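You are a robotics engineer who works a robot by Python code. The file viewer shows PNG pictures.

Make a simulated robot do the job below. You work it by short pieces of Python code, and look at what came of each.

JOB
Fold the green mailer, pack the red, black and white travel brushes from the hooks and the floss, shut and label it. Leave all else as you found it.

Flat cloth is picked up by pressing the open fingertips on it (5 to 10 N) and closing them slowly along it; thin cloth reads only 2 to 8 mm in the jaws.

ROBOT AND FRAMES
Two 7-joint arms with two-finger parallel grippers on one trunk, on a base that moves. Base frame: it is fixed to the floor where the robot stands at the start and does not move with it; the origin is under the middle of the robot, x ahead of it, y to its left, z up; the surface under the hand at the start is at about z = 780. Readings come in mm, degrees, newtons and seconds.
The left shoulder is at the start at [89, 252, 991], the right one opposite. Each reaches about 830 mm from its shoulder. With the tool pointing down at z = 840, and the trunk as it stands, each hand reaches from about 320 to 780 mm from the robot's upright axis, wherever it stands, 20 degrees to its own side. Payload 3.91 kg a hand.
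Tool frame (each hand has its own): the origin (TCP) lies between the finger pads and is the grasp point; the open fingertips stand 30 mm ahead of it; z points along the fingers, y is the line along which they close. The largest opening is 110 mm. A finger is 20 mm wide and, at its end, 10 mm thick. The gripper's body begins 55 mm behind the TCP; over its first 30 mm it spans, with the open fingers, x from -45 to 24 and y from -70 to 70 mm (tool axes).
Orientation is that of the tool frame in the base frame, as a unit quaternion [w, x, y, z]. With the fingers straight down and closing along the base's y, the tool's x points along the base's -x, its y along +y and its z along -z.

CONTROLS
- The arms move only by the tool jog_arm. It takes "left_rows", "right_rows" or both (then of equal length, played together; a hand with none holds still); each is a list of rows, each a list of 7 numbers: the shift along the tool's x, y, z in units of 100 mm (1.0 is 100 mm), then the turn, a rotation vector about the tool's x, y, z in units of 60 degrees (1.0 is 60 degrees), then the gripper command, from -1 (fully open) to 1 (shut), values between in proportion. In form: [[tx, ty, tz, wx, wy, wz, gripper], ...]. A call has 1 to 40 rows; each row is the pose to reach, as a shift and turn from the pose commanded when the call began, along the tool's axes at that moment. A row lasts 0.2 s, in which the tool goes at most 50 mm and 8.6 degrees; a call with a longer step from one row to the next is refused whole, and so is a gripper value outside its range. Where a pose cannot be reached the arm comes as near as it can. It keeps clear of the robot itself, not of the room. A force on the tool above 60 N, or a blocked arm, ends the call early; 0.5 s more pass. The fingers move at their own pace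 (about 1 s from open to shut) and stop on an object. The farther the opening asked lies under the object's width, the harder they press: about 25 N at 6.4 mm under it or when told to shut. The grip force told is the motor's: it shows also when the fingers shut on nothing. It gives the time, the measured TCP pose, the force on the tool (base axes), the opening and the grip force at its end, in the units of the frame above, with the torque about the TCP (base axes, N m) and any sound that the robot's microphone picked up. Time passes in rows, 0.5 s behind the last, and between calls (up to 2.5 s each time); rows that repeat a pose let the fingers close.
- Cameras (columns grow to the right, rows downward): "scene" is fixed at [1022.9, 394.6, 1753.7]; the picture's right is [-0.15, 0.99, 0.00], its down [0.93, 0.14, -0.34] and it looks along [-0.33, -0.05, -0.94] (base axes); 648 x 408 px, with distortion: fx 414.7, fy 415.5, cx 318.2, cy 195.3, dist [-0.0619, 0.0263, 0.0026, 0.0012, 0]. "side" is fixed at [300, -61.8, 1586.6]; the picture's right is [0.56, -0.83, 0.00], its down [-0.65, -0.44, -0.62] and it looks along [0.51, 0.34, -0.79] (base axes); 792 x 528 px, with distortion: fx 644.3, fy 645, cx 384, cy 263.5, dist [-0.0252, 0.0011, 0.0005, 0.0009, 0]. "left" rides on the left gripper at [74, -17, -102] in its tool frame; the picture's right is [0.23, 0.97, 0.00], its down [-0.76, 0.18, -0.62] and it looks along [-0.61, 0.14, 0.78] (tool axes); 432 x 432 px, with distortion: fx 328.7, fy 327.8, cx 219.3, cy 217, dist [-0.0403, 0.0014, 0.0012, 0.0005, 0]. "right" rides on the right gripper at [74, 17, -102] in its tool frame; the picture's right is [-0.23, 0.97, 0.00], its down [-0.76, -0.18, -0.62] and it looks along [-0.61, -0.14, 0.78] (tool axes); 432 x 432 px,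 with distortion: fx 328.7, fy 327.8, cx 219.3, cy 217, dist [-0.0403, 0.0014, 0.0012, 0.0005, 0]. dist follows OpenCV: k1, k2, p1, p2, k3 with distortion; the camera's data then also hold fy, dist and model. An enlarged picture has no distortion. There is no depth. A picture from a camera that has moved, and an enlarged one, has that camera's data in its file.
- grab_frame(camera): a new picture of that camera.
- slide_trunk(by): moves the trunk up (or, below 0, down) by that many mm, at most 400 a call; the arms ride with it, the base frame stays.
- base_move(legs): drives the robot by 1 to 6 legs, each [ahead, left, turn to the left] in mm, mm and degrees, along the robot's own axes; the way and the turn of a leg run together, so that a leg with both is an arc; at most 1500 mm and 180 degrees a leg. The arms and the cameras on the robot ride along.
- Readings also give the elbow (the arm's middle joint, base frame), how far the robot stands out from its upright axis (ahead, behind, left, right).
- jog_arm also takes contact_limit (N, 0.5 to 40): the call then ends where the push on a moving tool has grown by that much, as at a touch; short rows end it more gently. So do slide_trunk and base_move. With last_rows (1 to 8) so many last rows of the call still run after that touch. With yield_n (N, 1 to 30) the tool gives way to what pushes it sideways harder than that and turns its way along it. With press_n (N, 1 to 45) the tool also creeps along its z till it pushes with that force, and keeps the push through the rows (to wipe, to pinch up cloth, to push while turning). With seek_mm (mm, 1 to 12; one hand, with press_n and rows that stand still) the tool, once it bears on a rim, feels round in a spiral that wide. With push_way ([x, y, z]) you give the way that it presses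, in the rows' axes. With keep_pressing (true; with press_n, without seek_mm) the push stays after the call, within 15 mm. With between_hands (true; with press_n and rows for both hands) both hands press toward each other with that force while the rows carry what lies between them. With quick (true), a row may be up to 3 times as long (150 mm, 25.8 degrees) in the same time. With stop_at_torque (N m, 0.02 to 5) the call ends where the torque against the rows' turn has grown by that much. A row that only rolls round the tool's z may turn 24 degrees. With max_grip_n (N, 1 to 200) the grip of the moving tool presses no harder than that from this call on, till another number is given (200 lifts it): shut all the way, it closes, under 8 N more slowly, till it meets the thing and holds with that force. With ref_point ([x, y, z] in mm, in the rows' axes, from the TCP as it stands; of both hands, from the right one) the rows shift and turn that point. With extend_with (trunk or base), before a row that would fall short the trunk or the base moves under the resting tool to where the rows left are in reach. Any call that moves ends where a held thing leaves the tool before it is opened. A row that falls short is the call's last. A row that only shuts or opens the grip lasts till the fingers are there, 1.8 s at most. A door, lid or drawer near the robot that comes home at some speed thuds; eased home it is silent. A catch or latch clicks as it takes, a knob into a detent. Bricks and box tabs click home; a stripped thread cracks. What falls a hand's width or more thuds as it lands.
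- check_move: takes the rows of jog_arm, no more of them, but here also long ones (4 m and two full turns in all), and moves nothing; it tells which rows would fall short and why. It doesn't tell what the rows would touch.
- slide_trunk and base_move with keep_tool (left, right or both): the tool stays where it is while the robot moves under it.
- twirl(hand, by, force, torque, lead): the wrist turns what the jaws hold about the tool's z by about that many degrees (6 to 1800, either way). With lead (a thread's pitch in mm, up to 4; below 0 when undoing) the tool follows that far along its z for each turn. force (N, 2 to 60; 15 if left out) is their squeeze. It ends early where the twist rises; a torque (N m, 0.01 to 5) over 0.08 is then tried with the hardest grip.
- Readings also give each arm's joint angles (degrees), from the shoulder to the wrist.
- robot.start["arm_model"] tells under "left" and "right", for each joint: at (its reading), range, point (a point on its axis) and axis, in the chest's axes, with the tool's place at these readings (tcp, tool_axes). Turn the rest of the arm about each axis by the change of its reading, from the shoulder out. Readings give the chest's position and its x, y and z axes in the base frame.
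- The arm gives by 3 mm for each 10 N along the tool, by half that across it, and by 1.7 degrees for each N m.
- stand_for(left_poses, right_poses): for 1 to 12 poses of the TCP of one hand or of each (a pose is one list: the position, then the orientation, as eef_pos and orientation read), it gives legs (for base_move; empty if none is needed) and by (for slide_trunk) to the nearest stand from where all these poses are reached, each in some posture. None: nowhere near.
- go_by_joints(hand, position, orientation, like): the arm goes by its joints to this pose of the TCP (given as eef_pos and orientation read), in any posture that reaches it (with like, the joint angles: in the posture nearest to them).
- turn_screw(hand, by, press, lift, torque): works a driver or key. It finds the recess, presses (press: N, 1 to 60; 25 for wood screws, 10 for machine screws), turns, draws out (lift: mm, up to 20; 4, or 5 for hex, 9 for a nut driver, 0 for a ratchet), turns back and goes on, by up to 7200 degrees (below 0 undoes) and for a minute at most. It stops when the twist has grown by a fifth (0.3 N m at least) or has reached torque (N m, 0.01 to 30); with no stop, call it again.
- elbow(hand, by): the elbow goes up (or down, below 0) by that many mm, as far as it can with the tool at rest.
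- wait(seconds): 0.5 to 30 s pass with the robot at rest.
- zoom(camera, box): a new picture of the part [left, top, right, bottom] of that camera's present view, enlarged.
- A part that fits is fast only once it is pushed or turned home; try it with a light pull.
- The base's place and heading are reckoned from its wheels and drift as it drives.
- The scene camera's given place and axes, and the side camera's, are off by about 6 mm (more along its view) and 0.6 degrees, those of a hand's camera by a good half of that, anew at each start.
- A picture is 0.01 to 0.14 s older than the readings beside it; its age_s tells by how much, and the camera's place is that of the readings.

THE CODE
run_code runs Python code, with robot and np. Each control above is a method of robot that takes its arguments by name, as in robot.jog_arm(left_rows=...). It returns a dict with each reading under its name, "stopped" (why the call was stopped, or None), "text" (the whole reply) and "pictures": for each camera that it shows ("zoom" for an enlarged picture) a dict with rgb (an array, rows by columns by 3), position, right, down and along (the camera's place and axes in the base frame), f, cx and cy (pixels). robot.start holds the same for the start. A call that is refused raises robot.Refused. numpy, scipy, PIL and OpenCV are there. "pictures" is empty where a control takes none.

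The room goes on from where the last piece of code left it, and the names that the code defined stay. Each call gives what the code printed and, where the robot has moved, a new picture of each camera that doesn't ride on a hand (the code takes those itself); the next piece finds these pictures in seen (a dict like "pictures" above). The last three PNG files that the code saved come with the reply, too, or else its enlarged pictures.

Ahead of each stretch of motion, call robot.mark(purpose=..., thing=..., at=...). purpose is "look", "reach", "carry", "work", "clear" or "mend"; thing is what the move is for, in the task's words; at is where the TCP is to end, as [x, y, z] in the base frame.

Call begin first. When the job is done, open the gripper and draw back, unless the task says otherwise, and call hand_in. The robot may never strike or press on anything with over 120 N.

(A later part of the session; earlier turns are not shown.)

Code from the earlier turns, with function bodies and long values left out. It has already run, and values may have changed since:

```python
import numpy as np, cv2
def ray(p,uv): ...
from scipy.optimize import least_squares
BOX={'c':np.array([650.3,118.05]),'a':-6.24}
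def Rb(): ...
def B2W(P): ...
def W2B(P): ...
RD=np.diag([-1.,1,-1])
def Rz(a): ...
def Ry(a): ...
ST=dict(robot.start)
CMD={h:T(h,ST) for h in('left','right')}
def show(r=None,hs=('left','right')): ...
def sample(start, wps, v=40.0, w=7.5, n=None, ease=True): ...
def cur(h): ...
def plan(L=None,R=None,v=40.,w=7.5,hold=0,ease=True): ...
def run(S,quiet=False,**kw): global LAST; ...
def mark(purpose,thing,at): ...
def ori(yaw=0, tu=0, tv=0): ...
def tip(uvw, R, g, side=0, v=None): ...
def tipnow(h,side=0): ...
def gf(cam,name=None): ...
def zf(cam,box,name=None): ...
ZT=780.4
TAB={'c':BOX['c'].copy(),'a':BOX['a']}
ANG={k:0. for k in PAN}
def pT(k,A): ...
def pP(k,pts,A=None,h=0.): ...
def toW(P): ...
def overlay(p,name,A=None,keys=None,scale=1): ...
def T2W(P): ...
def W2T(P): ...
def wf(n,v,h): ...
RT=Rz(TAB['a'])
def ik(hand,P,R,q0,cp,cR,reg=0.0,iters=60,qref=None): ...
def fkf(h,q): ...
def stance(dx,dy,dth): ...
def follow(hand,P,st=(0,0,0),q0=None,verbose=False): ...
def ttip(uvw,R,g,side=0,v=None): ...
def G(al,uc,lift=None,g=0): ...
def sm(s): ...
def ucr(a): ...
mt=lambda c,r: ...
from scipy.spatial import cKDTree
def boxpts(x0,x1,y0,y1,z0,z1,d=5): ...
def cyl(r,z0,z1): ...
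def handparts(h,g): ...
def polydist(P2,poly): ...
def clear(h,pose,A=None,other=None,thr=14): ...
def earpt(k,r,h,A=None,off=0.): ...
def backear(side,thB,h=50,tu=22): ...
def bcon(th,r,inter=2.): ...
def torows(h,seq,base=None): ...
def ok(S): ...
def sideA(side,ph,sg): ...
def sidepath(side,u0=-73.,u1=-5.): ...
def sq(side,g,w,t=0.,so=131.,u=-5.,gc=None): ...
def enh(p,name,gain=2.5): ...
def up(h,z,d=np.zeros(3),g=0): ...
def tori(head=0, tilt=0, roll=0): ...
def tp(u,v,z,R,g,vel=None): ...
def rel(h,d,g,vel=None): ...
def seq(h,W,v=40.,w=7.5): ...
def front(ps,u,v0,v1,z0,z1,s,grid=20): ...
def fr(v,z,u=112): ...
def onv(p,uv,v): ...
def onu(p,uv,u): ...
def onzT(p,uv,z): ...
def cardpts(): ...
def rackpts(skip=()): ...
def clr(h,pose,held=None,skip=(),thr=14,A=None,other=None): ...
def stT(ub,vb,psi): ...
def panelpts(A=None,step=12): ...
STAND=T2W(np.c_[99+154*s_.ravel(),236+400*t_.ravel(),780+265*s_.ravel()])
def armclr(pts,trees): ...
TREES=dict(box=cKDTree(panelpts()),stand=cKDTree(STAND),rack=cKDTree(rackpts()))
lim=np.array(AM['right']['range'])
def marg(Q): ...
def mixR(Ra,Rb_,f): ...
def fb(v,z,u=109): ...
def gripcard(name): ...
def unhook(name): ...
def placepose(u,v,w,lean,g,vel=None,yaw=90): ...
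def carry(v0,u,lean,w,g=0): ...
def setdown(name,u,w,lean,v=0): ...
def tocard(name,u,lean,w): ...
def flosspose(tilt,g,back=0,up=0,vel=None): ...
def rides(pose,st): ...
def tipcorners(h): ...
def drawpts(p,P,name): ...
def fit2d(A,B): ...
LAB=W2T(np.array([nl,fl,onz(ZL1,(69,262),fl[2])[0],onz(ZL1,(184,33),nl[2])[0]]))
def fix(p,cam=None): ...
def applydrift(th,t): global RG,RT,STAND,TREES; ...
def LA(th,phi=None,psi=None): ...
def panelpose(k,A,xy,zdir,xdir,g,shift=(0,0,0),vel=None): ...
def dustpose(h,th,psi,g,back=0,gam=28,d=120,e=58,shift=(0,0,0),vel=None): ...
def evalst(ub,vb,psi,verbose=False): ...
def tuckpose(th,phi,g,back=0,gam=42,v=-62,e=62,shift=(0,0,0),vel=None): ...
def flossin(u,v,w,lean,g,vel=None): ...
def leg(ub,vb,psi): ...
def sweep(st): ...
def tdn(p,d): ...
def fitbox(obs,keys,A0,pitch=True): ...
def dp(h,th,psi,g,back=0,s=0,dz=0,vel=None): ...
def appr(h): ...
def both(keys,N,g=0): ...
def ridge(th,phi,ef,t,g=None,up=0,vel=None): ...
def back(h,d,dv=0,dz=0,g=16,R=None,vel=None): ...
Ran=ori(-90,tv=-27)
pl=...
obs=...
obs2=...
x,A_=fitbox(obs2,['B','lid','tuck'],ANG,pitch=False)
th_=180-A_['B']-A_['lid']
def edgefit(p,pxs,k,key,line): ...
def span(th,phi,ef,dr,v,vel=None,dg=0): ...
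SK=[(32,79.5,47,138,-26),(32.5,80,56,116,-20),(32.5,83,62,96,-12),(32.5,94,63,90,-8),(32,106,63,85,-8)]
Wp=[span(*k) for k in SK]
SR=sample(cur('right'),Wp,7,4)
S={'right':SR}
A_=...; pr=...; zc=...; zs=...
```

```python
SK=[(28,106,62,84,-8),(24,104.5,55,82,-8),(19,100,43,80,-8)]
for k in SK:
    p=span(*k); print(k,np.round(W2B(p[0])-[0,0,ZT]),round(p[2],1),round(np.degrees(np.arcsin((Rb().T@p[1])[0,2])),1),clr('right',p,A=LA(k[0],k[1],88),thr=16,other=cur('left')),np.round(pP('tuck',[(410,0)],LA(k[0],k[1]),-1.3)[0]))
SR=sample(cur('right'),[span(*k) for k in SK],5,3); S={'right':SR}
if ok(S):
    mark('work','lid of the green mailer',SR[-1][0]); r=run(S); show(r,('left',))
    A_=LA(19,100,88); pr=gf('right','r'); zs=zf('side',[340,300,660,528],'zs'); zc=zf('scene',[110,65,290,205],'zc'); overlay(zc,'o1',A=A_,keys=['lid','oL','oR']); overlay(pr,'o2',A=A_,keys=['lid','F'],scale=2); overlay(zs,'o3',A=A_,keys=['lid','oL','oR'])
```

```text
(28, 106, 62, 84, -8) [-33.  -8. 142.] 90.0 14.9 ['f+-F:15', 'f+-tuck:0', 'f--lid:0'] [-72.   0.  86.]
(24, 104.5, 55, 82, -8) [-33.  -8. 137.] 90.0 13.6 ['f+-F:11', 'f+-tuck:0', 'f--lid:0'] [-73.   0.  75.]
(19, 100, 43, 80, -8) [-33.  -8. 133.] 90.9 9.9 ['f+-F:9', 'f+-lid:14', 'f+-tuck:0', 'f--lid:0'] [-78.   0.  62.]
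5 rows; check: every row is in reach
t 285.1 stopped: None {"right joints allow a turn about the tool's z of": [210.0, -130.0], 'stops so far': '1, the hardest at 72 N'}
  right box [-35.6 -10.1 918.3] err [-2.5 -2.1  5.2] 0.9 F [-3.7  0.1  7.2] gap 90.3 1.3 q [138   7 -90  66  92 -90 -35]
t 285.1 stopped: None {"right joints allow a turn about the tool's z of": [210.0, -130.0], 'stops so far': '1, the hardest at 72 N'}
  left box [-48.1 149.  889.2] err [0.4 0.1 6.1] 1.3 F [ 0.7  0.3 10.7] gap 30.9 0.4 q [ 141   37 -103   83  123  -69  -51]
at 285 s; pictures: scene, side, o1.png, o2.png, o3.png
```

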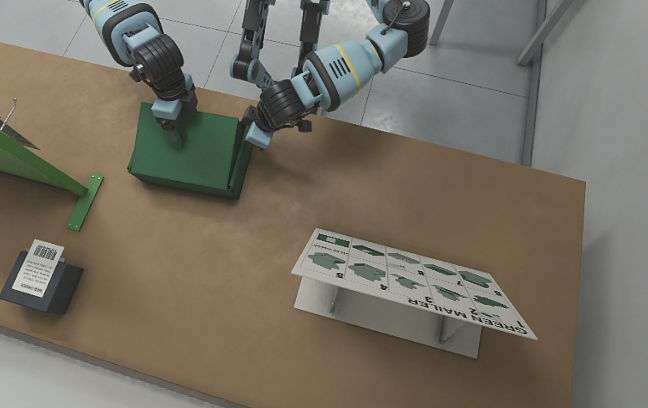

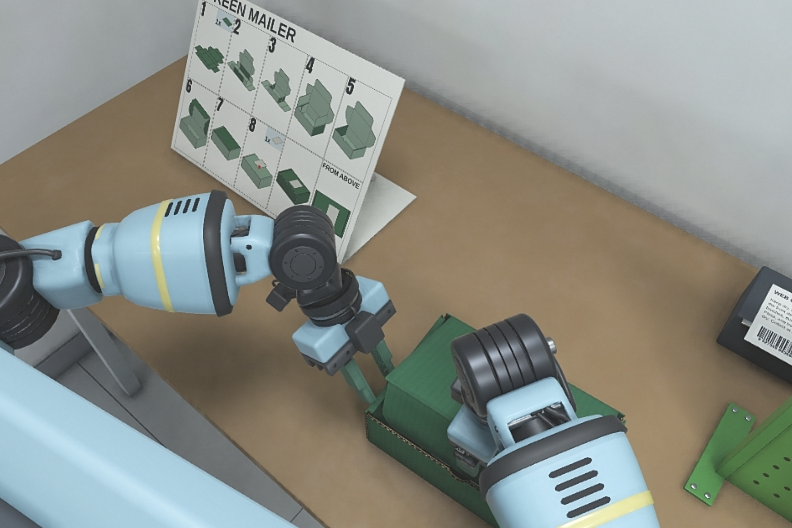

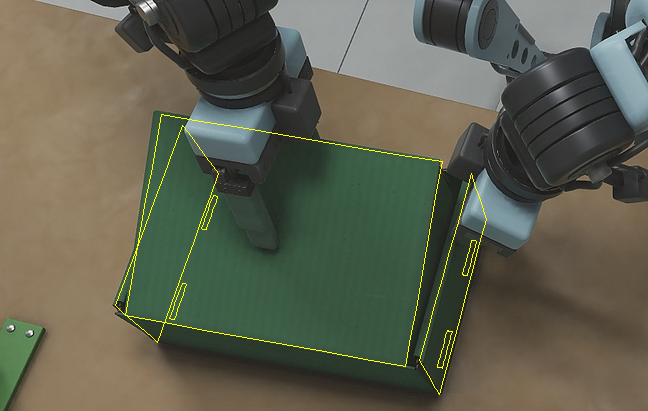

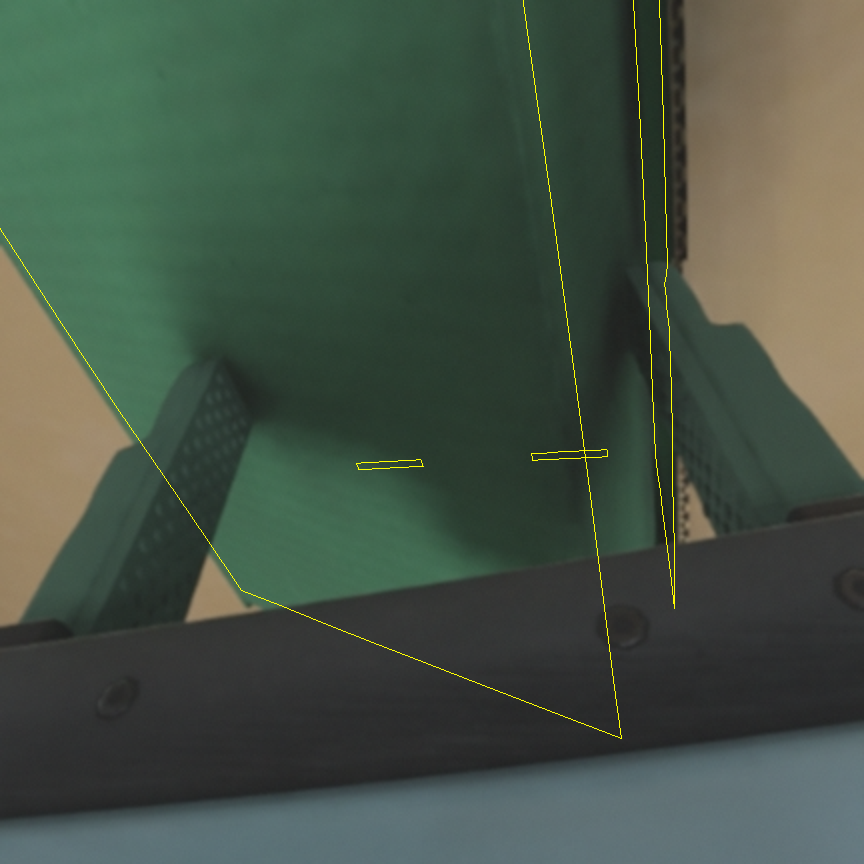

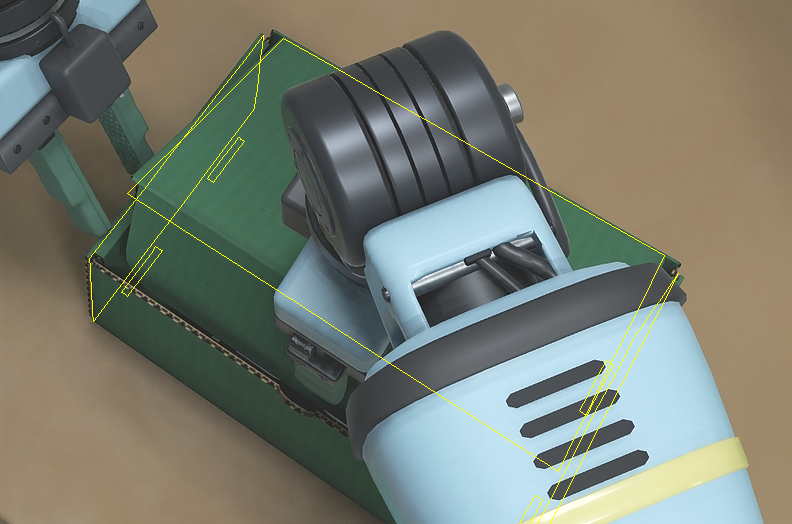

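```python
def rear(u,w,g,t=10,v=-8,vel=None): return tip((u,v,w),ori(90,tu=t),g,-1,v=vel)
print(tipnow('right',1),tipnow('right',-1),W2B(CMD['right'][0]+CMD['right'][1]@[0,-45.4,30])-[0,0,ZT])
Wp=[rear(15,110,107,8,vel=5),rear(13,104,108,9),rear(10,93,108,10),rear(6,82,108,10)]
for p in Wp: print(np.round(W2B(p[0]+p[1]@[0,p[2]/2,30])-[0,0,ZT]))
SR=sample(cur('right'),Wp,5,3); S={'right':SR}
if ok(S):
    mark('work','lid of the green mailer',SR[-1][0]); r=run(S); show(r,('left',)); print(tipnow('right',-1))
    A_=LA(0,86,88); pr=gf('right','r'); zs=zf('side',[340,300,660,528],'zs'); zc=zf('scene',[110,65,290,205],'zc'); overlay(pr,'o2',A=A_,keys=['lid','F'],scale=2)
```

```text
[-74.4  -9.9 100. ] [ 14.4 -10.  116.8] [ 16.8  -8.  110.9]
[-91.  -8.  95.]
[-94.  -8.  87.]
[-96.  -8.  74.]
[-100.   -8.   63.]
10 rows; check: every row is in reach
t 287.5 stopped: None {"right joints allow a turn about the tool's z of": [200.0, -140.0], 'stops so far': '1, the hardest at 72 N'}
  right box [-52.6  -8.6 883.9] err [-0.3 -0.6  1.3] 0.5 F [ 2.3 -0.5  3.1] gap 108.2 1.3 q [136  10 -91  73  90 -89 -30]
t 287.5 stopped: None {"right joints allow a turn about the tool's z of": [200.0, -140.0], 'stops so far': '1, the hardest at 72 N'}
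  left box [-48.  148.9 889.2] err [ 0.5 -0.   6.1] 1.2 F [-1.3 -0.5 10.4] gap 30.5 0.0 q [ 141   37 -103   83  123  -69  -51]
[ 6.  -9.  83.7]
at 287 s; pictures: scene, side, zs.png, zc.png, o2.png
```

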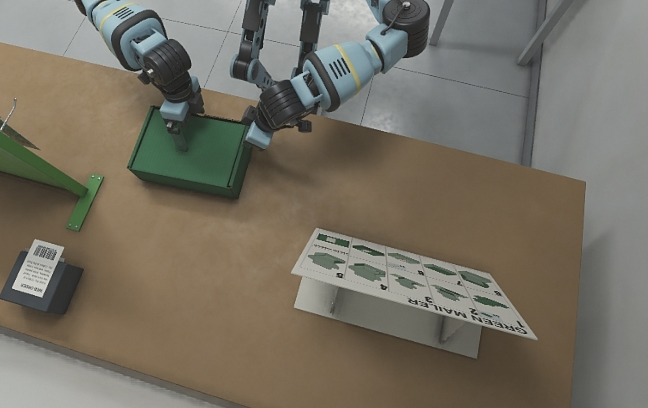

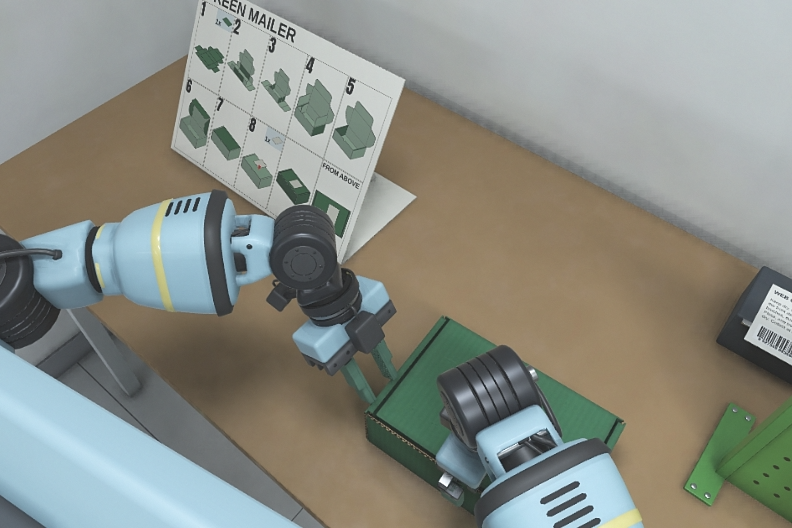

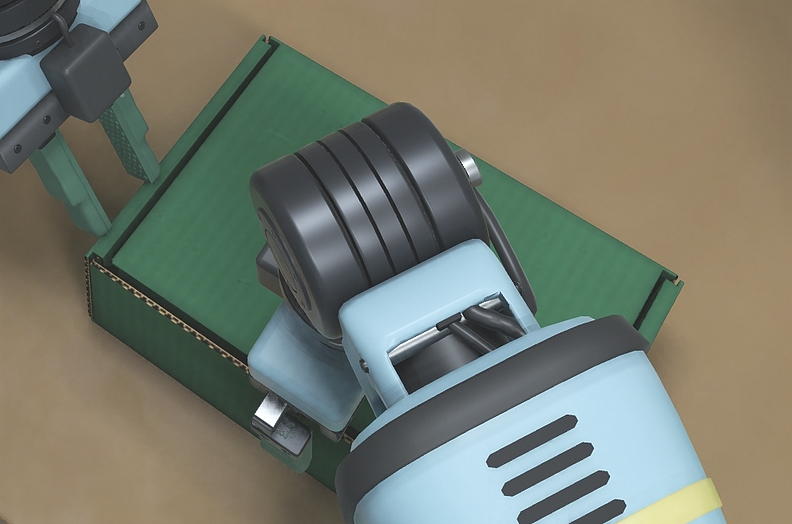

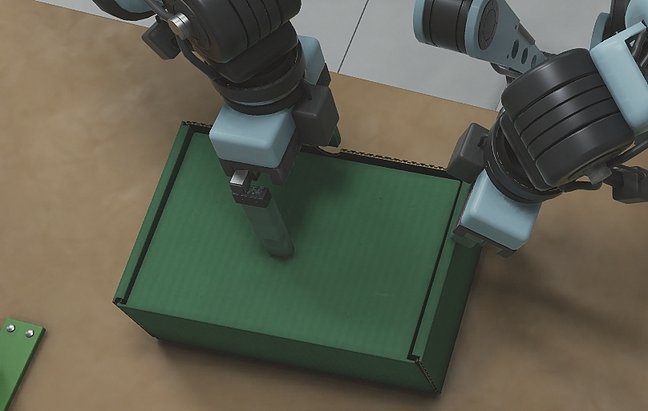

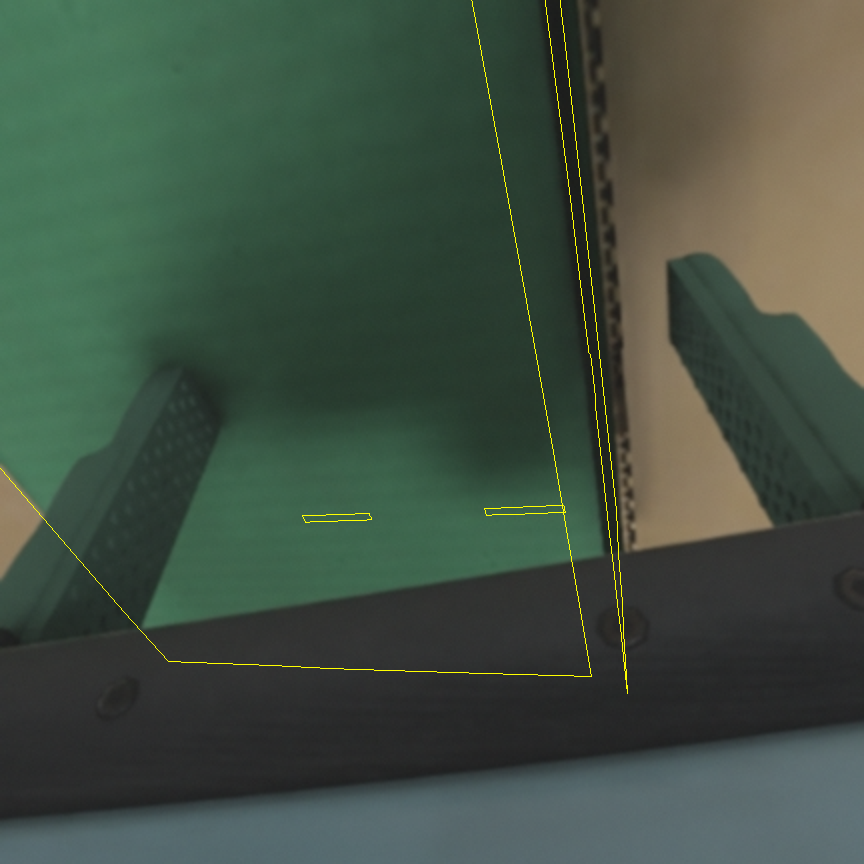

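```python
ANG['B']=89.5; ANG.update(LA(0,90,88))
LC=LAB.mean(0); LHD=1.0; LN=(LAB[0]+LAB[3])/2
def labR(head,pitch,camleft=True): return tori(head,90-pitch,90 if camleft else -90)
print(np.round(RT.T@labR(-20,5),2))
def labpick(hd,g,back=0,up=0,pitch=5,camleft=True,dv=0,vel=None,ov=16):
    R=labR(hd,pitch,camleft); P=T2W([LN[0]+ov,LN[1]+dv,855.1+up]); o=(P-R[:,2]*(30+back),R,g); return o+(vel,) if vel else o
def labput(bc,byaw,hd,g,back=0,up=0,pitch=8,camleft=True,dv=0,ov=16):
    R=labR(hd+byaw-LHD,pitch,camleft); P=T2W(np.r_[bc,ZT+85+13+up]+Rz(byaw)@[3-57.3+ov,dv,0]); return (P-R[:,2]*(30+back),R,g)
g_=np.array(np.meshgrid(np.linspace(0,1,8),np.linspace(0,1,8),np.linspace(0,1,20))).reshape(3,-1).T
POST=T2W(np.r_[g_*[24,-60,400]+[157,-349,780],g_*[120,-35,6]+[113,-323,780]]); DISP=T2W(g_*[125,-125,72]+[346,-275,780])
def boxcloud(bc,byaw):
    a=np.array(np.meshgrid(np.linspace(-87,87,15),np.linspace(-130,130,21),np.linspace(0,86,6))).reshape(3,-1).T; return T2W(a@Rz(byaw).T+[*bc,ZT])
def handclr(h,pose,clouds):
    W=np.concatenate(list(handparts(h,pose[2]).values())); W=np.r_[W,[[48*np.cos(a),48*np.sin(a),z] for a in np.linspace(0,6.28,12) for z in(-130,-160,-190,-220)]]@pose[1].T+pose[0]
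    return {n:round(cKDTree(c).query(W)[0].min()) for n,c in clouds.items()}|{'table':round(W[:,2].min()-ZT)}
for stc in[(-590,-110,10),(-560,-110,5),(-570,-80,10)]:
  for hd,cl_,dv,bc,by in[(-20,True,0,(10,-15),10),(-25,True,0,(10,-15),15),(-35,False,15,(10,0),25)]:
    st=stT(*stc); cl={'post':POST,'disp':DISP,'box':boxcloud(bc,by)}; TR={n:cKDTree(c) for n,c in cl.items()}|{'rack':TREES['rack']}
    P=[tp(-20,-270,960,tori(0,60,45 if cl_ else -45),30),labpick(hd,30,90,40,camleft=cl_,dv=dv),labpick(hd,30,0,4,camleft=cl_,dv=dv),labpick(hd,0,110,60,camleft=cl_,dv=dv),labput(bc,by,hd,0,10,70,camleft=cl_,dv=dv),labput(bc,by,hd,0,camleft=cl_,dv=dv),labput(bc,by,hd,20,45,8,camleft=cl_,dv=dv)]
    PP=sample(P[0],P[1:],40,10); e,Q,PT=follow('right',PP,st,q0=[140,40,-90,110,40,-70,130 if cl_ else 20]); A_=[armclr(p,TR) for p in PT]
    print(stc,hd,cl_,round(e.max()),marg(Q).round().astype(int),{k:min(a[k] for a in A_) for k in A_[0]},handclr('right',P[2],cl),Q[-3].round().astype(int))
```

```text
[[ 0.3  0.1  0.9]
 [ 0.9 -0.  -0.3]
 [-0.   1.  -0.1]]
(-590, -110, 10) -20 True 0 [32  7 54 10 98 11  3] {'post': 43, 'disp': 173, 'box': 29, 'rack': 44} {'post': 11, 'disp': 15, 'box': 72, 'table': 16} [ 67 -12 -54 107 -60 -96 138]
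(-590, -110, 10) -25 True 0 [32  7 54 11 98 12  3] {'post': 55, 'disp': 166, 'box': 17, 'rack': 56} {'post': 13, 'disp': 14, 'box': 60, 'table': 16} [ 66 -12 -53 108 -60 -96 138]
(-590, -110, 10) -35 False 0 [ 15   6  25  13 110   2 121] {'post': 91, 'disp': 160, 'box': 7, 'rack': 92} {'post': 16, 'disp': 12, 'box': 47, 'table': 16} [ 148  -12 -122  103   46 -110   47]
(-560, -110, 5) -20 True 0 [32  3 55  9 98 10  3] {'post': 43, 'disp': 173, 'box': 28, 'rack': 44} {'post': 11, 'disp': 15, 'box': 72, 'table': 16} [ 67 -15 -60 106 -60 -98 139]
(-560, -110, 5) -25 True 0 [32  3 55 10 98 10  3] {'post': 53, 'disp': 166, 'box': 17, 'rack': 54} {'post': 13, 'disp': 14, 'box': 60, 'table': 16} [ 66 -15 -60 106 -61 -98 139]
(-560, -110, 5) -35 False 10 [ 14   2  28  12 110   2 122] {'post': 87, 'disp': 160, 'box': 7, 'rack': 88} {'post': 16, 'disp': 12, 'box': 47, 'table': 16} [ 148  -18 -119  102   47 -111   47]
(-570, -80, 10) -20 True 0 [31  9 54  5 95  8  3] {'post': 43, 'disp': 173, 'box': 29, 'rack': 44} {'post': 11, 'disp': 15, 'box': 72, 'table': 16} [ 62 -10 -54 115 -62 -96 134]
(-570, -80, 10) -25 True 0 [31  9 54  6 95  9  3] {'post': 53, 'disp': 166, 'box': 17, 'rack': 54} {'post': 13, 'disp': 14, 'box': 60, 'table': 16} [ 62  -9 -53 116 -62 -96 134]
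(-570, -80, 10) -35 False 0 [ 10   7  23   7 104   2 113] {'post': 83, 'disp': 160, 'box': 7, 'rack': 84} {'post': 16, 'disp': 12, 'box': 47, 'table': 16} [ 152  -11 -124  112   51 -111   54]
at 287 s; pictures: none, as the robot has not moved
```

```python
for stc in[(-575,-70,10),(-590,-50,15),(-600,-90,15)]:
  for hd,dv,bc,by in[(-20,20,(10,-20),20),(-24,18,(20,-10),24),(-20,20,(30,0),20)]:
    cl_=True; st=stT(*stc); cl={'post':POST,'disp':DISP,'box':boxcloud(bc,by)}; TR={n:cKDTree(c) for n,c in cl.items()}|{'rack':TREES['rack']}
    P=[tp(-40,-270,960,tori(0,60,45),30),labpick(hd,30,80,40,dv=dv),labpick(hd,30,0,4,dv=dv),labpick(hd,0,70,70,dv=dv),labput(bc,by,hd,0,10,80,dv=dv),labput(bc,by,hd,0,dv=dv),labput(bc,by,hd,20,45,8,dv=dv)]
    PP=sample(P[0],P[1:],40,10); e,Q,PT=follow('right',PP,st,q0=[140,40,-90,110,40,-70,130]); A_=[armclr(p,TR) for p in PT]
    i=int(np.argmin([np.linalg.norm(p[0]-P[2][0]) for p in PP]))
    print(stc,hd,dv,bc,by,'err',round(e.max()),marg(Q).round().astype(int),'pick',A_[i],handclr('right',P[2],cl),'pre',handclr('right',P[1],cl)['box'],'put',A_[-3]['box'],Q[i].round().astype(int),Q[-3].round().astype(int))
```

```text
(-575, -70, 10) -20 20 (10, -20) 20 err 0 [ 30  14  55   3 105   9   3] pick {'post': 58, 'disp': 173, 'box': 60, 'rack': 60} {'post': 21, 'disp': 16, 'box': 55, 'table': 16} pre 27 put 106 [ 98  29 -53  62 -22 -55 169] [ 62  -3 -53 123 -52 -92 132]
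(-575, -70, 10) -24 18 (20, -10) 24 err 0 [ 30  14  55   3 107  11   3] pick {'post': 65, 'disp': 171, 'box': 56, 'rack': 69} {'post': 25, 'disp': 15, 'box': 53, 'table': 16} pre 19 put 100 [ 98  26 -52  60 -24 -59 169] [ 63  -4 -52 121 -51 -91 133]
(-575, -70, 10) -20 20 (30, 0) 20 err 0 [ 30  14  55   3 108  11   3] pick {'post': 58, 'disp': 173, 'box': 71, 'rack': 60} {'post': 21, 'disp': 16, 'box': 67, 'table': 16} pre 35 put 106 [ 98  29 -53  62 -22 -55 169] [ 65  -4 -53 117 -50 -91 135]
(-590, -50, 15) -20 20 (10, -20) 20 err 5 [ 44  21  70   2 106   7   3] pick {'post': 59, 'disp': 173, 'box': 60, 'rack': 61} {'post': 21, 'disp': 16, 'box': 55, 'table': 16} pre 27 put 106 [ 94  37 -49  65 -20 -54 169] [ 59   2 -46 129 -51 -91 129]
(-590, -50, 15) -24 18 (20, -10) 24 err 5 [ 44  20  69   2 107   9   3] pick {'post': 65, 'disp': 171, 'box': 56, 'rack': 70} {'post': 25, 'disp': 15, 'box': 53, 'table': 16} pre 19 put 100 [ 95  35 -49  63 -22 -58 169] [ 60   2 -46 127 -50 -90 130]
(-590, -50, 15) -20 20 (30, 0) 20 err 5 [ 44  20  70   2 109  10   3] pick {'post': 59, 'disp': 173, 'box': 71, 'rack': 61} {'post': 21, 'disp': 16, 'box': 67, 'table': 16} pre 35 put 106 [ 94  37 -49  65 -20 -54 169] [ 62   1 -47 123 -49 -91 132]
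(-600, -90, 15) -20 20 (10, -20) 20 err 0 [ 30  17  54   4 106  10   3] pick {'post': 59, 'disp': 173, 'box': 60, 'rack': 60} {'post': 21, 'disp': 16, 'box': 55, 'table': 16} pre 27 put 106 [ 97  31 -50  60 -23 -54 169] [ 62  -2 -49 121 -52 -91 132]
(-600, -90, 15) -24 18 (20, -10) 24 err 0 [ 30  16  54   4 107  12   3] pick {'post': 65, 'disp': 171, 'box': 56, 'rack': 69} {'post': 25, 'disp': 15, 'box': 53, 'table': 16} pre 19 put 100 [ 97  28 -49  57 -25 -58 169] [ 63  -2 -48 119 -51 -90 133]
(-600, -90, 15) -20 20 (30, 0) 20 err 0 [ 30  16  54   4 108  12   3] pick {'post': 59, 'disp': 173, 'box': 71, 'rack': 60} {'post': 21, 'disp': 16, 'box': 67, 'table': 16} pre 35 put 106 [ 97  31 -50  60 -23 -54 169] [ 66  -3 -49 115 -50 -90 135]
at 287 s; pictures: none, as the robot has not moved
```

```python
bc,by=(-85,-106),0.
cl={'post':POST,'disp':DISP,'box':boxcloud(bc,by),'stand':STAND}; TR={n:cKDTree(c) for n,c in cl.items()}
LP2=tp(-110,60,985,tori(-10,60,80),30); RP2=tp(-215,-370,975,tori(10,22,-45),6)
eL,QL,PL=follow('left',sample(cur('left'),[LP2],40,7.5)); print(eL.max().round(),QL[-1].round())
for stc in[(-520,-170,-10),(-505,-150,-10),(-500,-170,-6)]:
  for hd,dv in[(-30,8),(-33,12)]:
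    st=stT(*stc); P=[rides(LP2,st),labpick(hd,30,70,45,dv=dv),labpick(hd,30,0,4,dv=dv),labpick(hd,0,70,90,dv=dv)]
    PP=sample(P[0],P[1:],40,10); e,Q,PT=follow('left',PP,st,q0=QL[-1]); A_=[armclr(p,TR) for p in PT]; i=int(np.argmin([np.linalg.norm(p[0]-P[2][0]) for p in PP]))
    print(stc,hd,'err',round(e.max()),marg(Q).round().astype(int),{k:min(a[k] for a in A_) for k in A_[0]},handclr('left',P[2],cl),'pre',handclr('left',P[1],cl)['box'],Q[i].round().astype(int),W2T(P[0][0]).round(),W2T(rides(RP2,st)[0]).round())
st=stT(-700,-110,0)
PP=sample(labput(bc,by,-30,0,-60,120,dv=8),[labput(bc,by,-30,0,dv=8),labput(bc,by,-30,20,45,8,dv=8)],30,10); e,Q,PT=follow('left',PP,st,q0=Q[-1]); print('put',e.max().round(),marg(Q).round(),Q[-2].round(),handclr('left',labput(bc,by,-30,3,dv=8),cl))
Rp=ori(0,tu=30); Rp2=RT@Ry(-30)@RD; VP=-15
def bk(u,w,R,g=90,vel=None): return tip((u,VP,w),R,g,0,v=vel)
Rw=[rear(6,95,108,10,vel=6),rear(20,135,104,12),bk(60,118,mixR(ori(90,tu=12),Rp,0.6),96),bk(112,100,Rp),bk(118,66,Rp,vel=16)]
S=plan(R=Rw,v=35); ok(S); print([c for c in[clr('right',s,thr=10) for s in S['right']] if c])
```

```text
0.0 [146.  52. -94. 132.  49. -73.  -1.]
(-520, -170, -10) -30 err 0 [ 27  29  53  16 120  44 165] {'post': 79, 'disp': 161, 'box': -14, 'stand': 203} {'post': 25, 'disp': 14, 'box': 80, 'stand': 394, 'table': 16} pre 37 [114   6 -88  49 -14 -23   7] [  50. -100.  985.] [-130. -504.  975.]
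(-520, -170, -10) -33 err 0 [ 27  30  53  16 120  44 168] {'post': 92, 'disp': 160, 'box': -17, 'stand': 197} {'post': 33, 'disp': 13, 'box': 86, 'stand': 380, 'table': 16} pre 43 [113   7 -85  49 -14 -19   4] [  50. -100.  985.] [-130. -504.  975.]
(-505, -150, -10) -30 err 0 [ 27  27  53  15 120  43 164] {'post': 79, 'disp': 161, 'box': -10, 'stand': 188} {'post': 25, 'disp': 14, 'box': 80, 'stand': 394, 'table': 16} pre 37 [115   4 -90  51 -13 -27   8] [ 65. -80. 985.] [-115. -484.  975.]
(-505, -150, -10) -33 err 0 [ 27  29  53  15 120  44 166] {'post': 92, 'disp': 160, 'box': -12, 'stand': 182} {'post': 33, 'disp': 13, 'box': 86, 'stand': 380, 'table': 16} pre 43 [114   6 -88  52 -14 -23   6] [ 65. -80. 985.] [-115. -484.  975.]
(-500, -170, -6) -30 err 0 [ 26  24  53  15 119  43 165] {'post': 79, 'disp': 162, 'box': -13, 'stand': 198} {'post': 25, 'disp': 14, 'box': 80, 'stand': 394, 'table': 16} pre 37 [114   1 -89  48 -14 -24   7] [ 63. -60. 985.] [ -88. -476.  975.]
(-500, -170, -6) -33 err 0 [ 26  25  54  15 119  43 168] {'post': 92, 'disp': 160, 'box': -16, 'stand': 193} {'post': 33, 'disp': 13, 'box': 86, 'stand': 380, 'table': 16} pre 43 [113   2 -86  49 -14 -20   4] [ 63. -60. 985.] [ -88. -476.  975.]
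put 0.0 [ 43.  54.  53.   7. 155.  51. 168.] [115.  40. -94. 132.  -7. -62.  -1.] {'post': 336, 'disp': 500, 'box': 2, 'stand': 340, 'table': 41}
20 rows; check: every row is in reach
[['f--lid:-1'], ['f--lid:3'], ['f+-B:9', 'f+-lid:9', 'f--B:9', 'f--lid:9']]
at 287 s; pictures: scene, side
```

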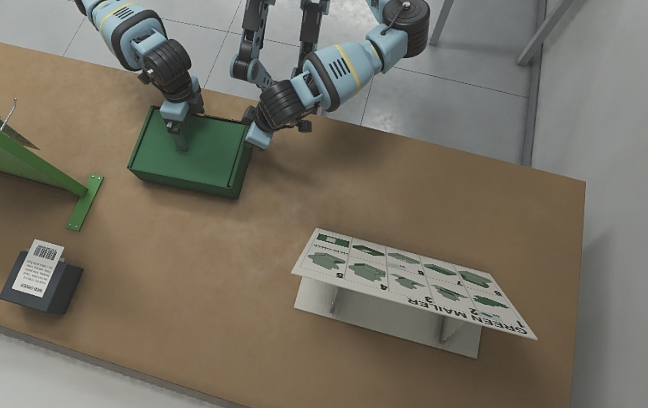

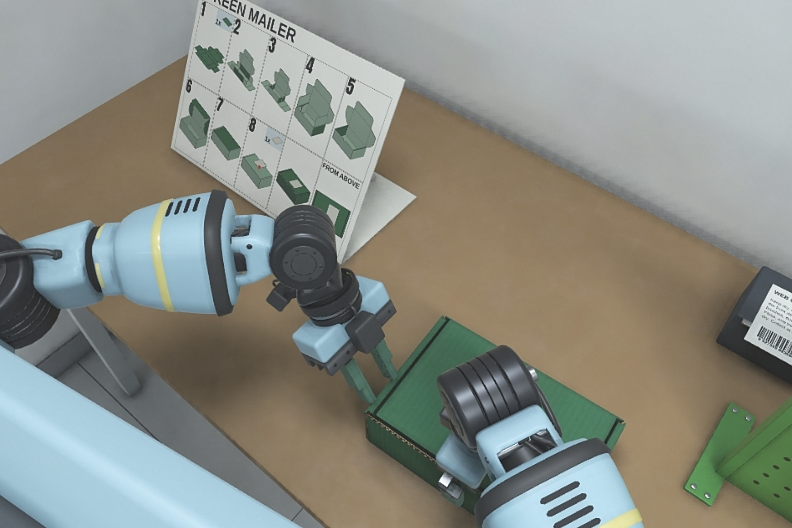

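```python
for bc,by in[((-95,-200),0),((-95,-240),0),((-90,-270),0),((-80,-260),10)]:
    cl={'post':POST,'disp':DISP,'box':boxcloud(bc,by),'stand':STAND}; TR={n:cKDTree(c) for n,c in cl.items()}
    for stc,hd,dv in[((-520,-150,-10),-31,10),((-510,-120,-14),-31,10)]:
        st=stT(*stc); P=[rides(LP2,st),labpick(hd,30,70,45,dv=dv),labpick(hd,30,0,4,dv=dv),labpick(hd,0,70,90,dv=dv)]
        PP=sample(P[0],P[1:],40,10); e,Q,PT=follow('left',PP,st,q0=QL[-1]); A_=[armclr(p,TR) for p in PT]; i=int(np.argmin([np.linalg.norm(p[0]-P[2][0]) for p in PP]))
        print(bc,by,stc,'err',round(e.max()),marg(Q).round().astype(int),{k:min(a[k] for a in A_) for k in A_[0]},handclr('left',P[2],cl),'pre',handclr('left',P[1],cl)['box'],'elbow',W2T(PT[i][3]).round())
        if bc==(-90,-270):
            PP=sample(P[-1],[labput(bc,by,hd,0,-40,110,dv=dv),labput(bc,by,hd,0,dv=dv)],30,10); e,Q,PT=follow('left',PP,st,q0=Q[-1]); print('    put from here',e.max().round(),Q[-1].round())
```

```text
(-95, -200) 0 (-520, -150, -10) err 0 [ 26  25  53  15 120  43 165] {'post': 84, 'disp': 161, 'box': -12, 'stand': 197} {'post': 28, 'disp': 13, 'box': 92, 'stand': 389, 'table': 16} pre 47 elbow [-70.  10. 922.]
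(-95, -200) 0 (-510, -120, -14) err 0 [ 27  30  53  16 120  43 164] {'post': 84, 'disp': 161, 'box': 0, 'stand': 174} {'post': 28, 'disp': 13, 'box': 92, 'stand': 389, 'table': 16} pre 47 elbow [-42.  32. 927.]
(-95, -240) 0 (-520, -150, -10) err 0 [ 26  25  53  15 120  43 165] {'post': 84, 'disp': 161, 'box': -2, 'stand': 197} {'post': 28, 'disp': 13, 'box': 92, 'stand': 389, 'table': 16} pre 47 elbow [-70.  10. 922.]
(-95, -240) 0 (-510, -120, -14) err 0 [ 27  30  53  16 120  43 164] {'post': 84, 'disp': 161, 'box': 15, 'stand': 174} {'post': 28, 'disp': 13, 'box': 92, 'stand': 389, 'table': 16} pre 47 elbow [-42.  32. 927.]
(-90, -270) 0 (-520, -150, -10) err 0 [ 26  25  53  15 120  43 165] {'post': 84, 'disp': 161, 'box': 10, 'stand': 197} {'post': 28, 'disp': 13, 'box': 87, 'stand': 389, 'table': 16} pre 43 elbow [-70.  10. 922.]
    put from here 18.0 [ 152.  -12. -122.  142.   22. -113.   53.]
(-90, -270) 0 (-510, -120, -14) err 0 [ 27  30  53  16 120  43 164] {'post': 84, 'disp': 161, 'box': 25, 'stand': 174} {'post': 28, 'disp': 13, 'box': 87, 'stand': 389, 'table': 16} pre 43 elbow [-42.  32. 927.]
    put from here 3.0 [ 156.  -15. -121.  142.   29. -113.   58.]
(-80, -260) 10 (-520, -150, -10) err 0 [ 26  25  53  15 120  43 165] {'post': 84, 'disp': 161, 'box': 7, 'stand': 197} {'post': 28, 'disp': 13, 'box': 80, 'stand': 389, 'table': 16} pre 46 elbow [-70.  10. 922.]
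(-80, -260) 10 (-510, -120, -14) err 0 [ 27  30  53  16 120  43 164] {'post': 84, 'disp': 161, 'box': 24, 'stand': 174} {'post': 28, 'disp': 13, 'box': 80, 'stand': 389, 'table': 16} pre 46 elbow [-42.  32. 927.]
at 287 s; pictures: none, as the robot has not moved
```

```python
def swivel(h,pose,q,st,dz):
    cp_,cR_=stance(*st); q,e,pts=ik(h,pose[0],pose[1],q,cp_,cR_); z0=pts[3][2]
    for _ in range(200):
        p,Rr,pt,axs=fkf(h,q); J=np.r_[np.cross(axs,p-pt).T,200*axs.T]; n=np.linalg.svd(J)[2][-1]
        gz=(cR_@np.cross(axs[:3],pt[3]-pt[:3]).T)[2]@n[:3]
        qn=q+np.sign(gz*dz)*n*2
        if (qn<lim[:,0]+8).any() or (qn>lim[:,1]-8).any(): break
        q,e,pts=ik(h,pose[0],pose[1],qn,cp_,cR_,iters=5)
        if abs(pts[3][2]-z0)>=abs(dz): break
    return q,pts
for bc,by in[((6,-106),4.5),((-85,-106),0),((-90,-180),0)]:
  cl={'post':POST,'disp':DISP,'box':boxcloud(bc,by),'stand':STAND}; TR={n:cKDTree(c) for n,c in cl.items()}
  for stc,hd,dv in[((-500,-120,-14),-31,10),((-480,-110,-14),-36,12)]:
    st=stT(*stc); P0=labpick(hd,30,75,95,dv=dv); e,Q,PT=follow('left',sample(rides(LP2,st),[P0],40,10),st,q0=QL[-1]); q,pts=swivel('left',P0,Q[-1],st,110)
    PP=sample(P0,[labpick(hd,30,40,25,dv=dv),labpick(hd,30,0,4,dv=dv)],20,10); e,Q2,PT2=follow('left',PP,st,q0=q); A_=[armclr(p,TR) for p in PT2]
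    print(bc,stc,hd,'elbow',W2T(PT[-1][3]).round(),'->',W2T(pts[3]).round(),'->',W2T(PT2[-1][3]).round(),Q2[-1].round(),{k:min(a[k] for a in A_) for k in A_[0]},[handclr('left',p,cl)['box'] for p in PP])
```

```text
(6, -106) (-500, -120, -14) -31 elbow [-19. 120. 990.] -> [ -23.  111. 1045.] -> [-28.  37. 949.] [ 120.    7. -101.   55.  -11.  -31.   18.] {'post': 84, 'disp': 161, 'box': -27, 'stand': 193} [33, 30, 16, 3, 1, 1, 2, 1]
(6, -106) (-480, -110, -14) -36 elbow [ -0. 145. 987.] -> [  -4.  135. 1048.] -> [ -5.  63. 949.] [ 120.   10. -101.   60.  -14.  -29.   19.] {'post': 101, 'disp': 157, 'box': -21, 'stand': 165} [41, 33, 16, 6, 3, 3, 3, 3]
(-85, -106) (-500, -120, -14) -31 elbow [-19. 120. 990.] -> [ -23.  111. 1045.] -> [-28.  37. 949.] [ 120.    7. -101.   55.  -11.  -31.   18.] {'post': 84, 'disp': 161, 'box': 10, 'stand': 193} [65, 55, 49, 49, 53, 61, 71, 82]
(-85, -106) (-480, -110, -14) -36 elbow [ -0. 145. 987.] -> [  -4.  135. 1048.] -> [ -5.  63. 949.] [ 120.   10. -101.   60.  -14.  -29.   19.] {'post': 101, 'disp': 157, 'box': 18, 'stand': 165} [73, 65, 60, 60, 64, 72, 81, 92]
(-90, -180) (-500, -120, -14) -31 elbow [-19. 120. 990.] -> [ -23.  111. 1045.] -> [-28.  37. 949.] [ 120.    7. -101.   55.  -11.  -31.   18.] {'post': 84, 'disp': 161, 'box': 13, 'stand': 193} [68, 58, 53, 53, 58, 66, 76, 87]
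(-90, -180) (-480, -110, -14) -36 elbow [ -0. 145. 987.] -> [  -4.  135. 1048.] -> [ -5.  63. 949.] [ 120.   10. -101.   60.  -14.  -29.   19.] {'post': 101, 'disp': 157, 'box': 27, 'stand': 165} [77, 69, 64, 64, 69, 77, 86, 96]
at 287 s; pictures: none, as the robot has not moved
```

```python
bc,by=(-92,-270),0.
cl={'post':POST,'disp':DISP,'box':boxcloud(bc,by),'stand':STAND}; TR={n:cKDTree(c) for n,c in cl.items()}
stc,hd,dv=(-480,-110,-14),-34,11; st=stT(*stc); P=[rides(LP2,st),labpick(hd,30,70,45,dv=dv),labpick(hd,30,0,4,dv=dv),labpick(hd,0,70,90,dv=dv)]
PP=sample(P[0],P[1:],40,10); e,Q,PT=follow('left',PP,st,q0=QL[-1]); A_=[armclr(p,TR) for p in PT]; print(round(e.max()),{k:min(a[k] for a in A_) for k in A_[0]},handclr('left',P[2],cl))
Rc=ori(-135,tu=15); Rl=Rb().T@Rc; GC=92.
def edges(c,g):  # inner finger edges on the box side, in the box frame
    return [c+np.array([Rl@[-10,s*g/2,z] for z in np.linspace(-20,30,26)]) for s in(1,-1)]
c=np.array([60.,105,85.]); E=edges(c,GC); iB=int(E[1][:,0].mean()>E[0][:,0].mean())
c[0]+=86.5-E[iB][E[iB][:,2]<86][:,0].min(); c[1]+=130.5-E[1-iB][E[1-iB][:,2]<86][:,1].min(); E=edges(c,GC); print(c,[np.round(e_[-1]) for e_ in E])
CP=(B2W(c+[0,0,ZT]),Rc,GC)
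Lw=[tip((-47,134,90),Ran,31,v=6),tip((-35,142,118),mixR(Ran,Rc,0.15),45),tdn(CP,[0,12,48]),tdn(CP,[6,6,0])+(18,)]
Rw=[rear(6,92,108,10,vel=5),rear(0,135,104,12),tp(-130,-230,965,tori(6,18,-70),50),RP2]
S=plan(L=Lw,R=Rw,v=35)
print([c_ for sl,sr in zip(S['left'],S['right']) for c_ in(clr('left',sl,other=sr,thr=7),clr('right',sr,thr=7)) if c_])
if ok(S):
    mark('clear','lid of the green mailer',S['right'][-1][0]); r=run(S)
    pl=gf('left','l'); zs=zf('side',[340,300,660,528],'zs'); zc=zf('scene',[110,65,290,205],'zc')
```

```text
0 {'post': 94, 'disp': 159, 'box': 51, 'stand': 144} {'post': 34, 'disp': 13, 'box': 94, 'stand': 377, 'table': 16}
[ 60.4 105.   85. ] [array([93., 65., 63.]), array([ 30., 130.,  46.])]
[['f+-lid:5', 'f+-eFL:1', 'f+-dL:5', 'f+-oL:-1', 'f+-sL:-1', 'f+-iL:0', 'f--eFL:1', 'f--oL:-1', 'f--sL:-1', 'f--iL:4'], ['f--lid:-1'], ['f+-lid:5', 'f+-eFL:4', 'f+-dL:5', 'f+-oL:-1', 'f+-sL:-1', 'f+-iL:1', 'f--eFL:4', 'f--oL:0', 'f--sL:0', 'f--iL:4'], ['f--lid:2'], ['f+-oL:4', 'f+-sL:4', 'f--oL:6', 'f--sL:6'], ['f+-B:7', 'f+-lid:7', 'f--oL:7']]
14 rows; check: every row is in reach
t 290.7 stopped: None {"left joints allow a turn about the tool's z of": [80.0, -270.0], "right joints allow a turn about the tool's z of": [160.0, -180.0], 'stops so far': '1, the hardest at 72 N'}
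  left box [ 66.1 110.6 866.4] err [-0.2 -0.4  1. ] 0.2 F [ 0.4  0.  -0.2] gap 92.0 0.0 q [ 140   10 -109   52  100  -75  -90]
  right box [-243.2 -247.5  975.3] err [-2.  -1.9  0.3] 0.2 F [-0.6 -0.9  0.5] gap 5.8 0.0 q [148  65 -81 130  98 -94  12]
at 291 s; pictures: scene, side, l.png, zs.png, zc.png
```

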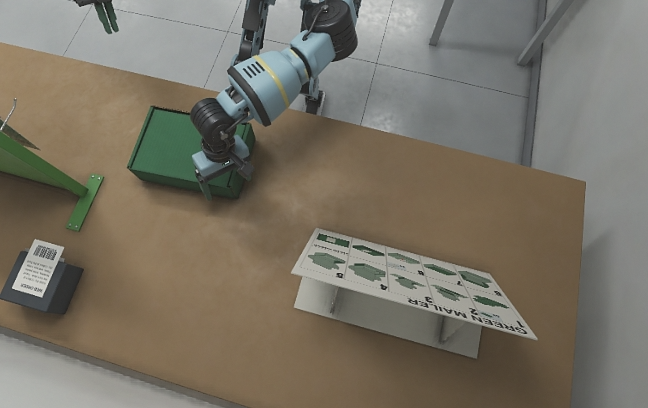

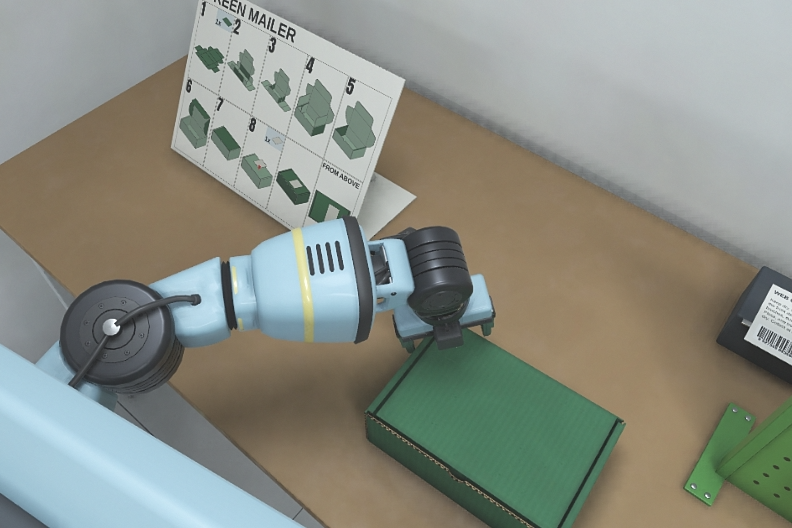

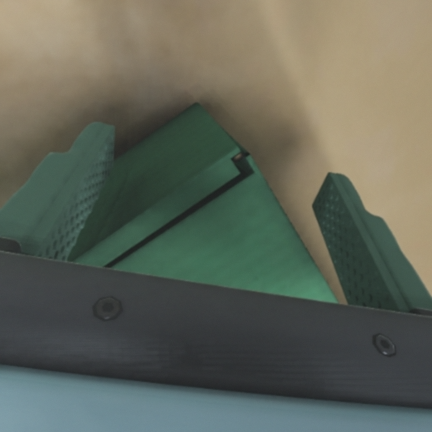

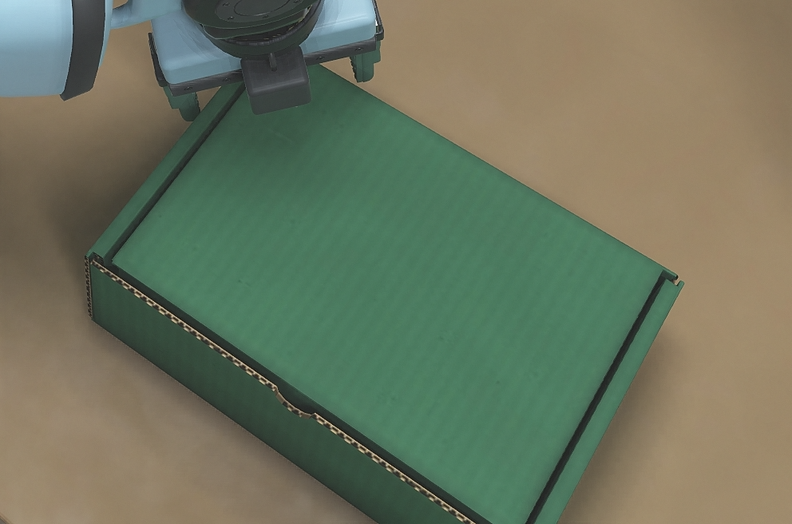

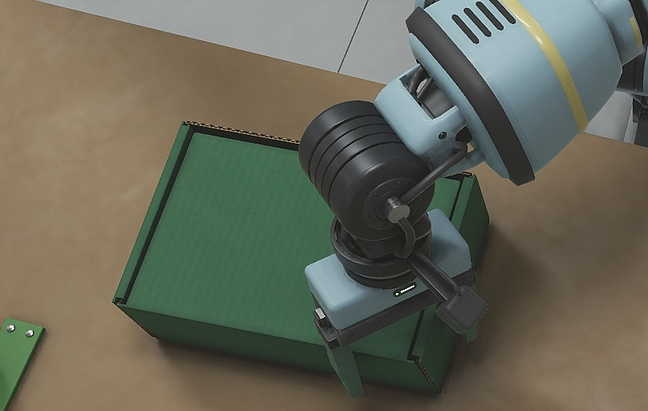

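```python
cB=np.r_[BOX['c'],0]; cN=T2W([-86,-268,0]); dy=1.0-(BOX['a']-TAB['a'])
def moved(p,f): Rf=Rz(dy*f); return (cB+(cN-cB)*f+Rf@(p[0]-cB),Rf@p[1],p[2])
Wp=[CP+(6,),moved(CP,0.06)+(10,),moved(CP,0.5)+(26,),moved(CP,0.94)+(26,),moved(CP,1.0)+(10,)]
S=plan(L=Wp,v=26); print([c_ for sl in S['left'] for c_ in clr('left',sl,other=cur('right'),thr=-5) if c_])
if ok(S):
    mark('carry','green mailer',S['left'][-1][0]); r=run(S)
    BOX['c']=cN[:2]; BOX['a']+=dy; stc=(-480,-110,-14); st=stT(*stc)
    tgt=tp(175,-225,985,labR(-34,16),26); o=np.r_[ST['robot x, y, heading'][:2],0]; Ri=Rz(-st[2]); LP3=(o+Ri@(tgt[0]-o-[st[0],st[1],0]),Ri@tgt[1],26); print(W2T(LP3[0]))
    c=cur('left'); S=plan(L=[tdn(c,[7,7,4])+(8,),tdn(c,[10,14,52]),(T2W([-12,-105,968]),mixR(c[1],LP3[1],0.55),55),LP3],v=35)
    print([c_ for sl in S['left'] for c_ in clr('left',sl,other=cur('right'),thr=12) if c_])
    if not r['stopped'] and ok(S):
        mark('reach','label',S['left'][-1][0]); r=run(S)
        zc=zf('scene',[60,40,240,190],'zc'); overlay(zc,'o1',keys=['lid','oL','oR','F']); pr=gf('right','r')
```

```text
[]
12 rows; check: every row is in reach
t 293.5 stopped: None {"left joints allow a turn about the tool's z of": [100.0, -240.0], 'stops so far': '1, the hardest at 72 N'}
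  left box [-37.9 -53.  866.2] err [-0.  -0.   0.8] 0.4 F [0.3 0.4 0. ] gap 92.1 0.5 q [ 142   -5 -108   61  100  -75  -70]
[  5.1 -60.7 985. ]
['f+-B:6', 'f+-lid:6', 'f--eBL:8', 'f--oL:5', 'f--sL:5', 'f--iL:11', 'f+-B:10', 'f+-lid:10', 'f--eBL:12', 'f--oL:9', 'f--sL:9']
13 rows; check: every row is in reach
t 296.7 stopped: None {"left joints allow a turn about the tool's z of": [210.0, -260.0], 'stops so far': '1, the hardest at 72 N'}
  left box [ 95.1 205.9 985.4] err [0.3 0.2 0.4] 0.4 F [-0.4  0.1  0. ] gap 26.2 0.1 q [ 143   30 -103  107   26  -53   -1]
at 297 s; pictures: scene, side, zc.png, o1.png, r.png
```

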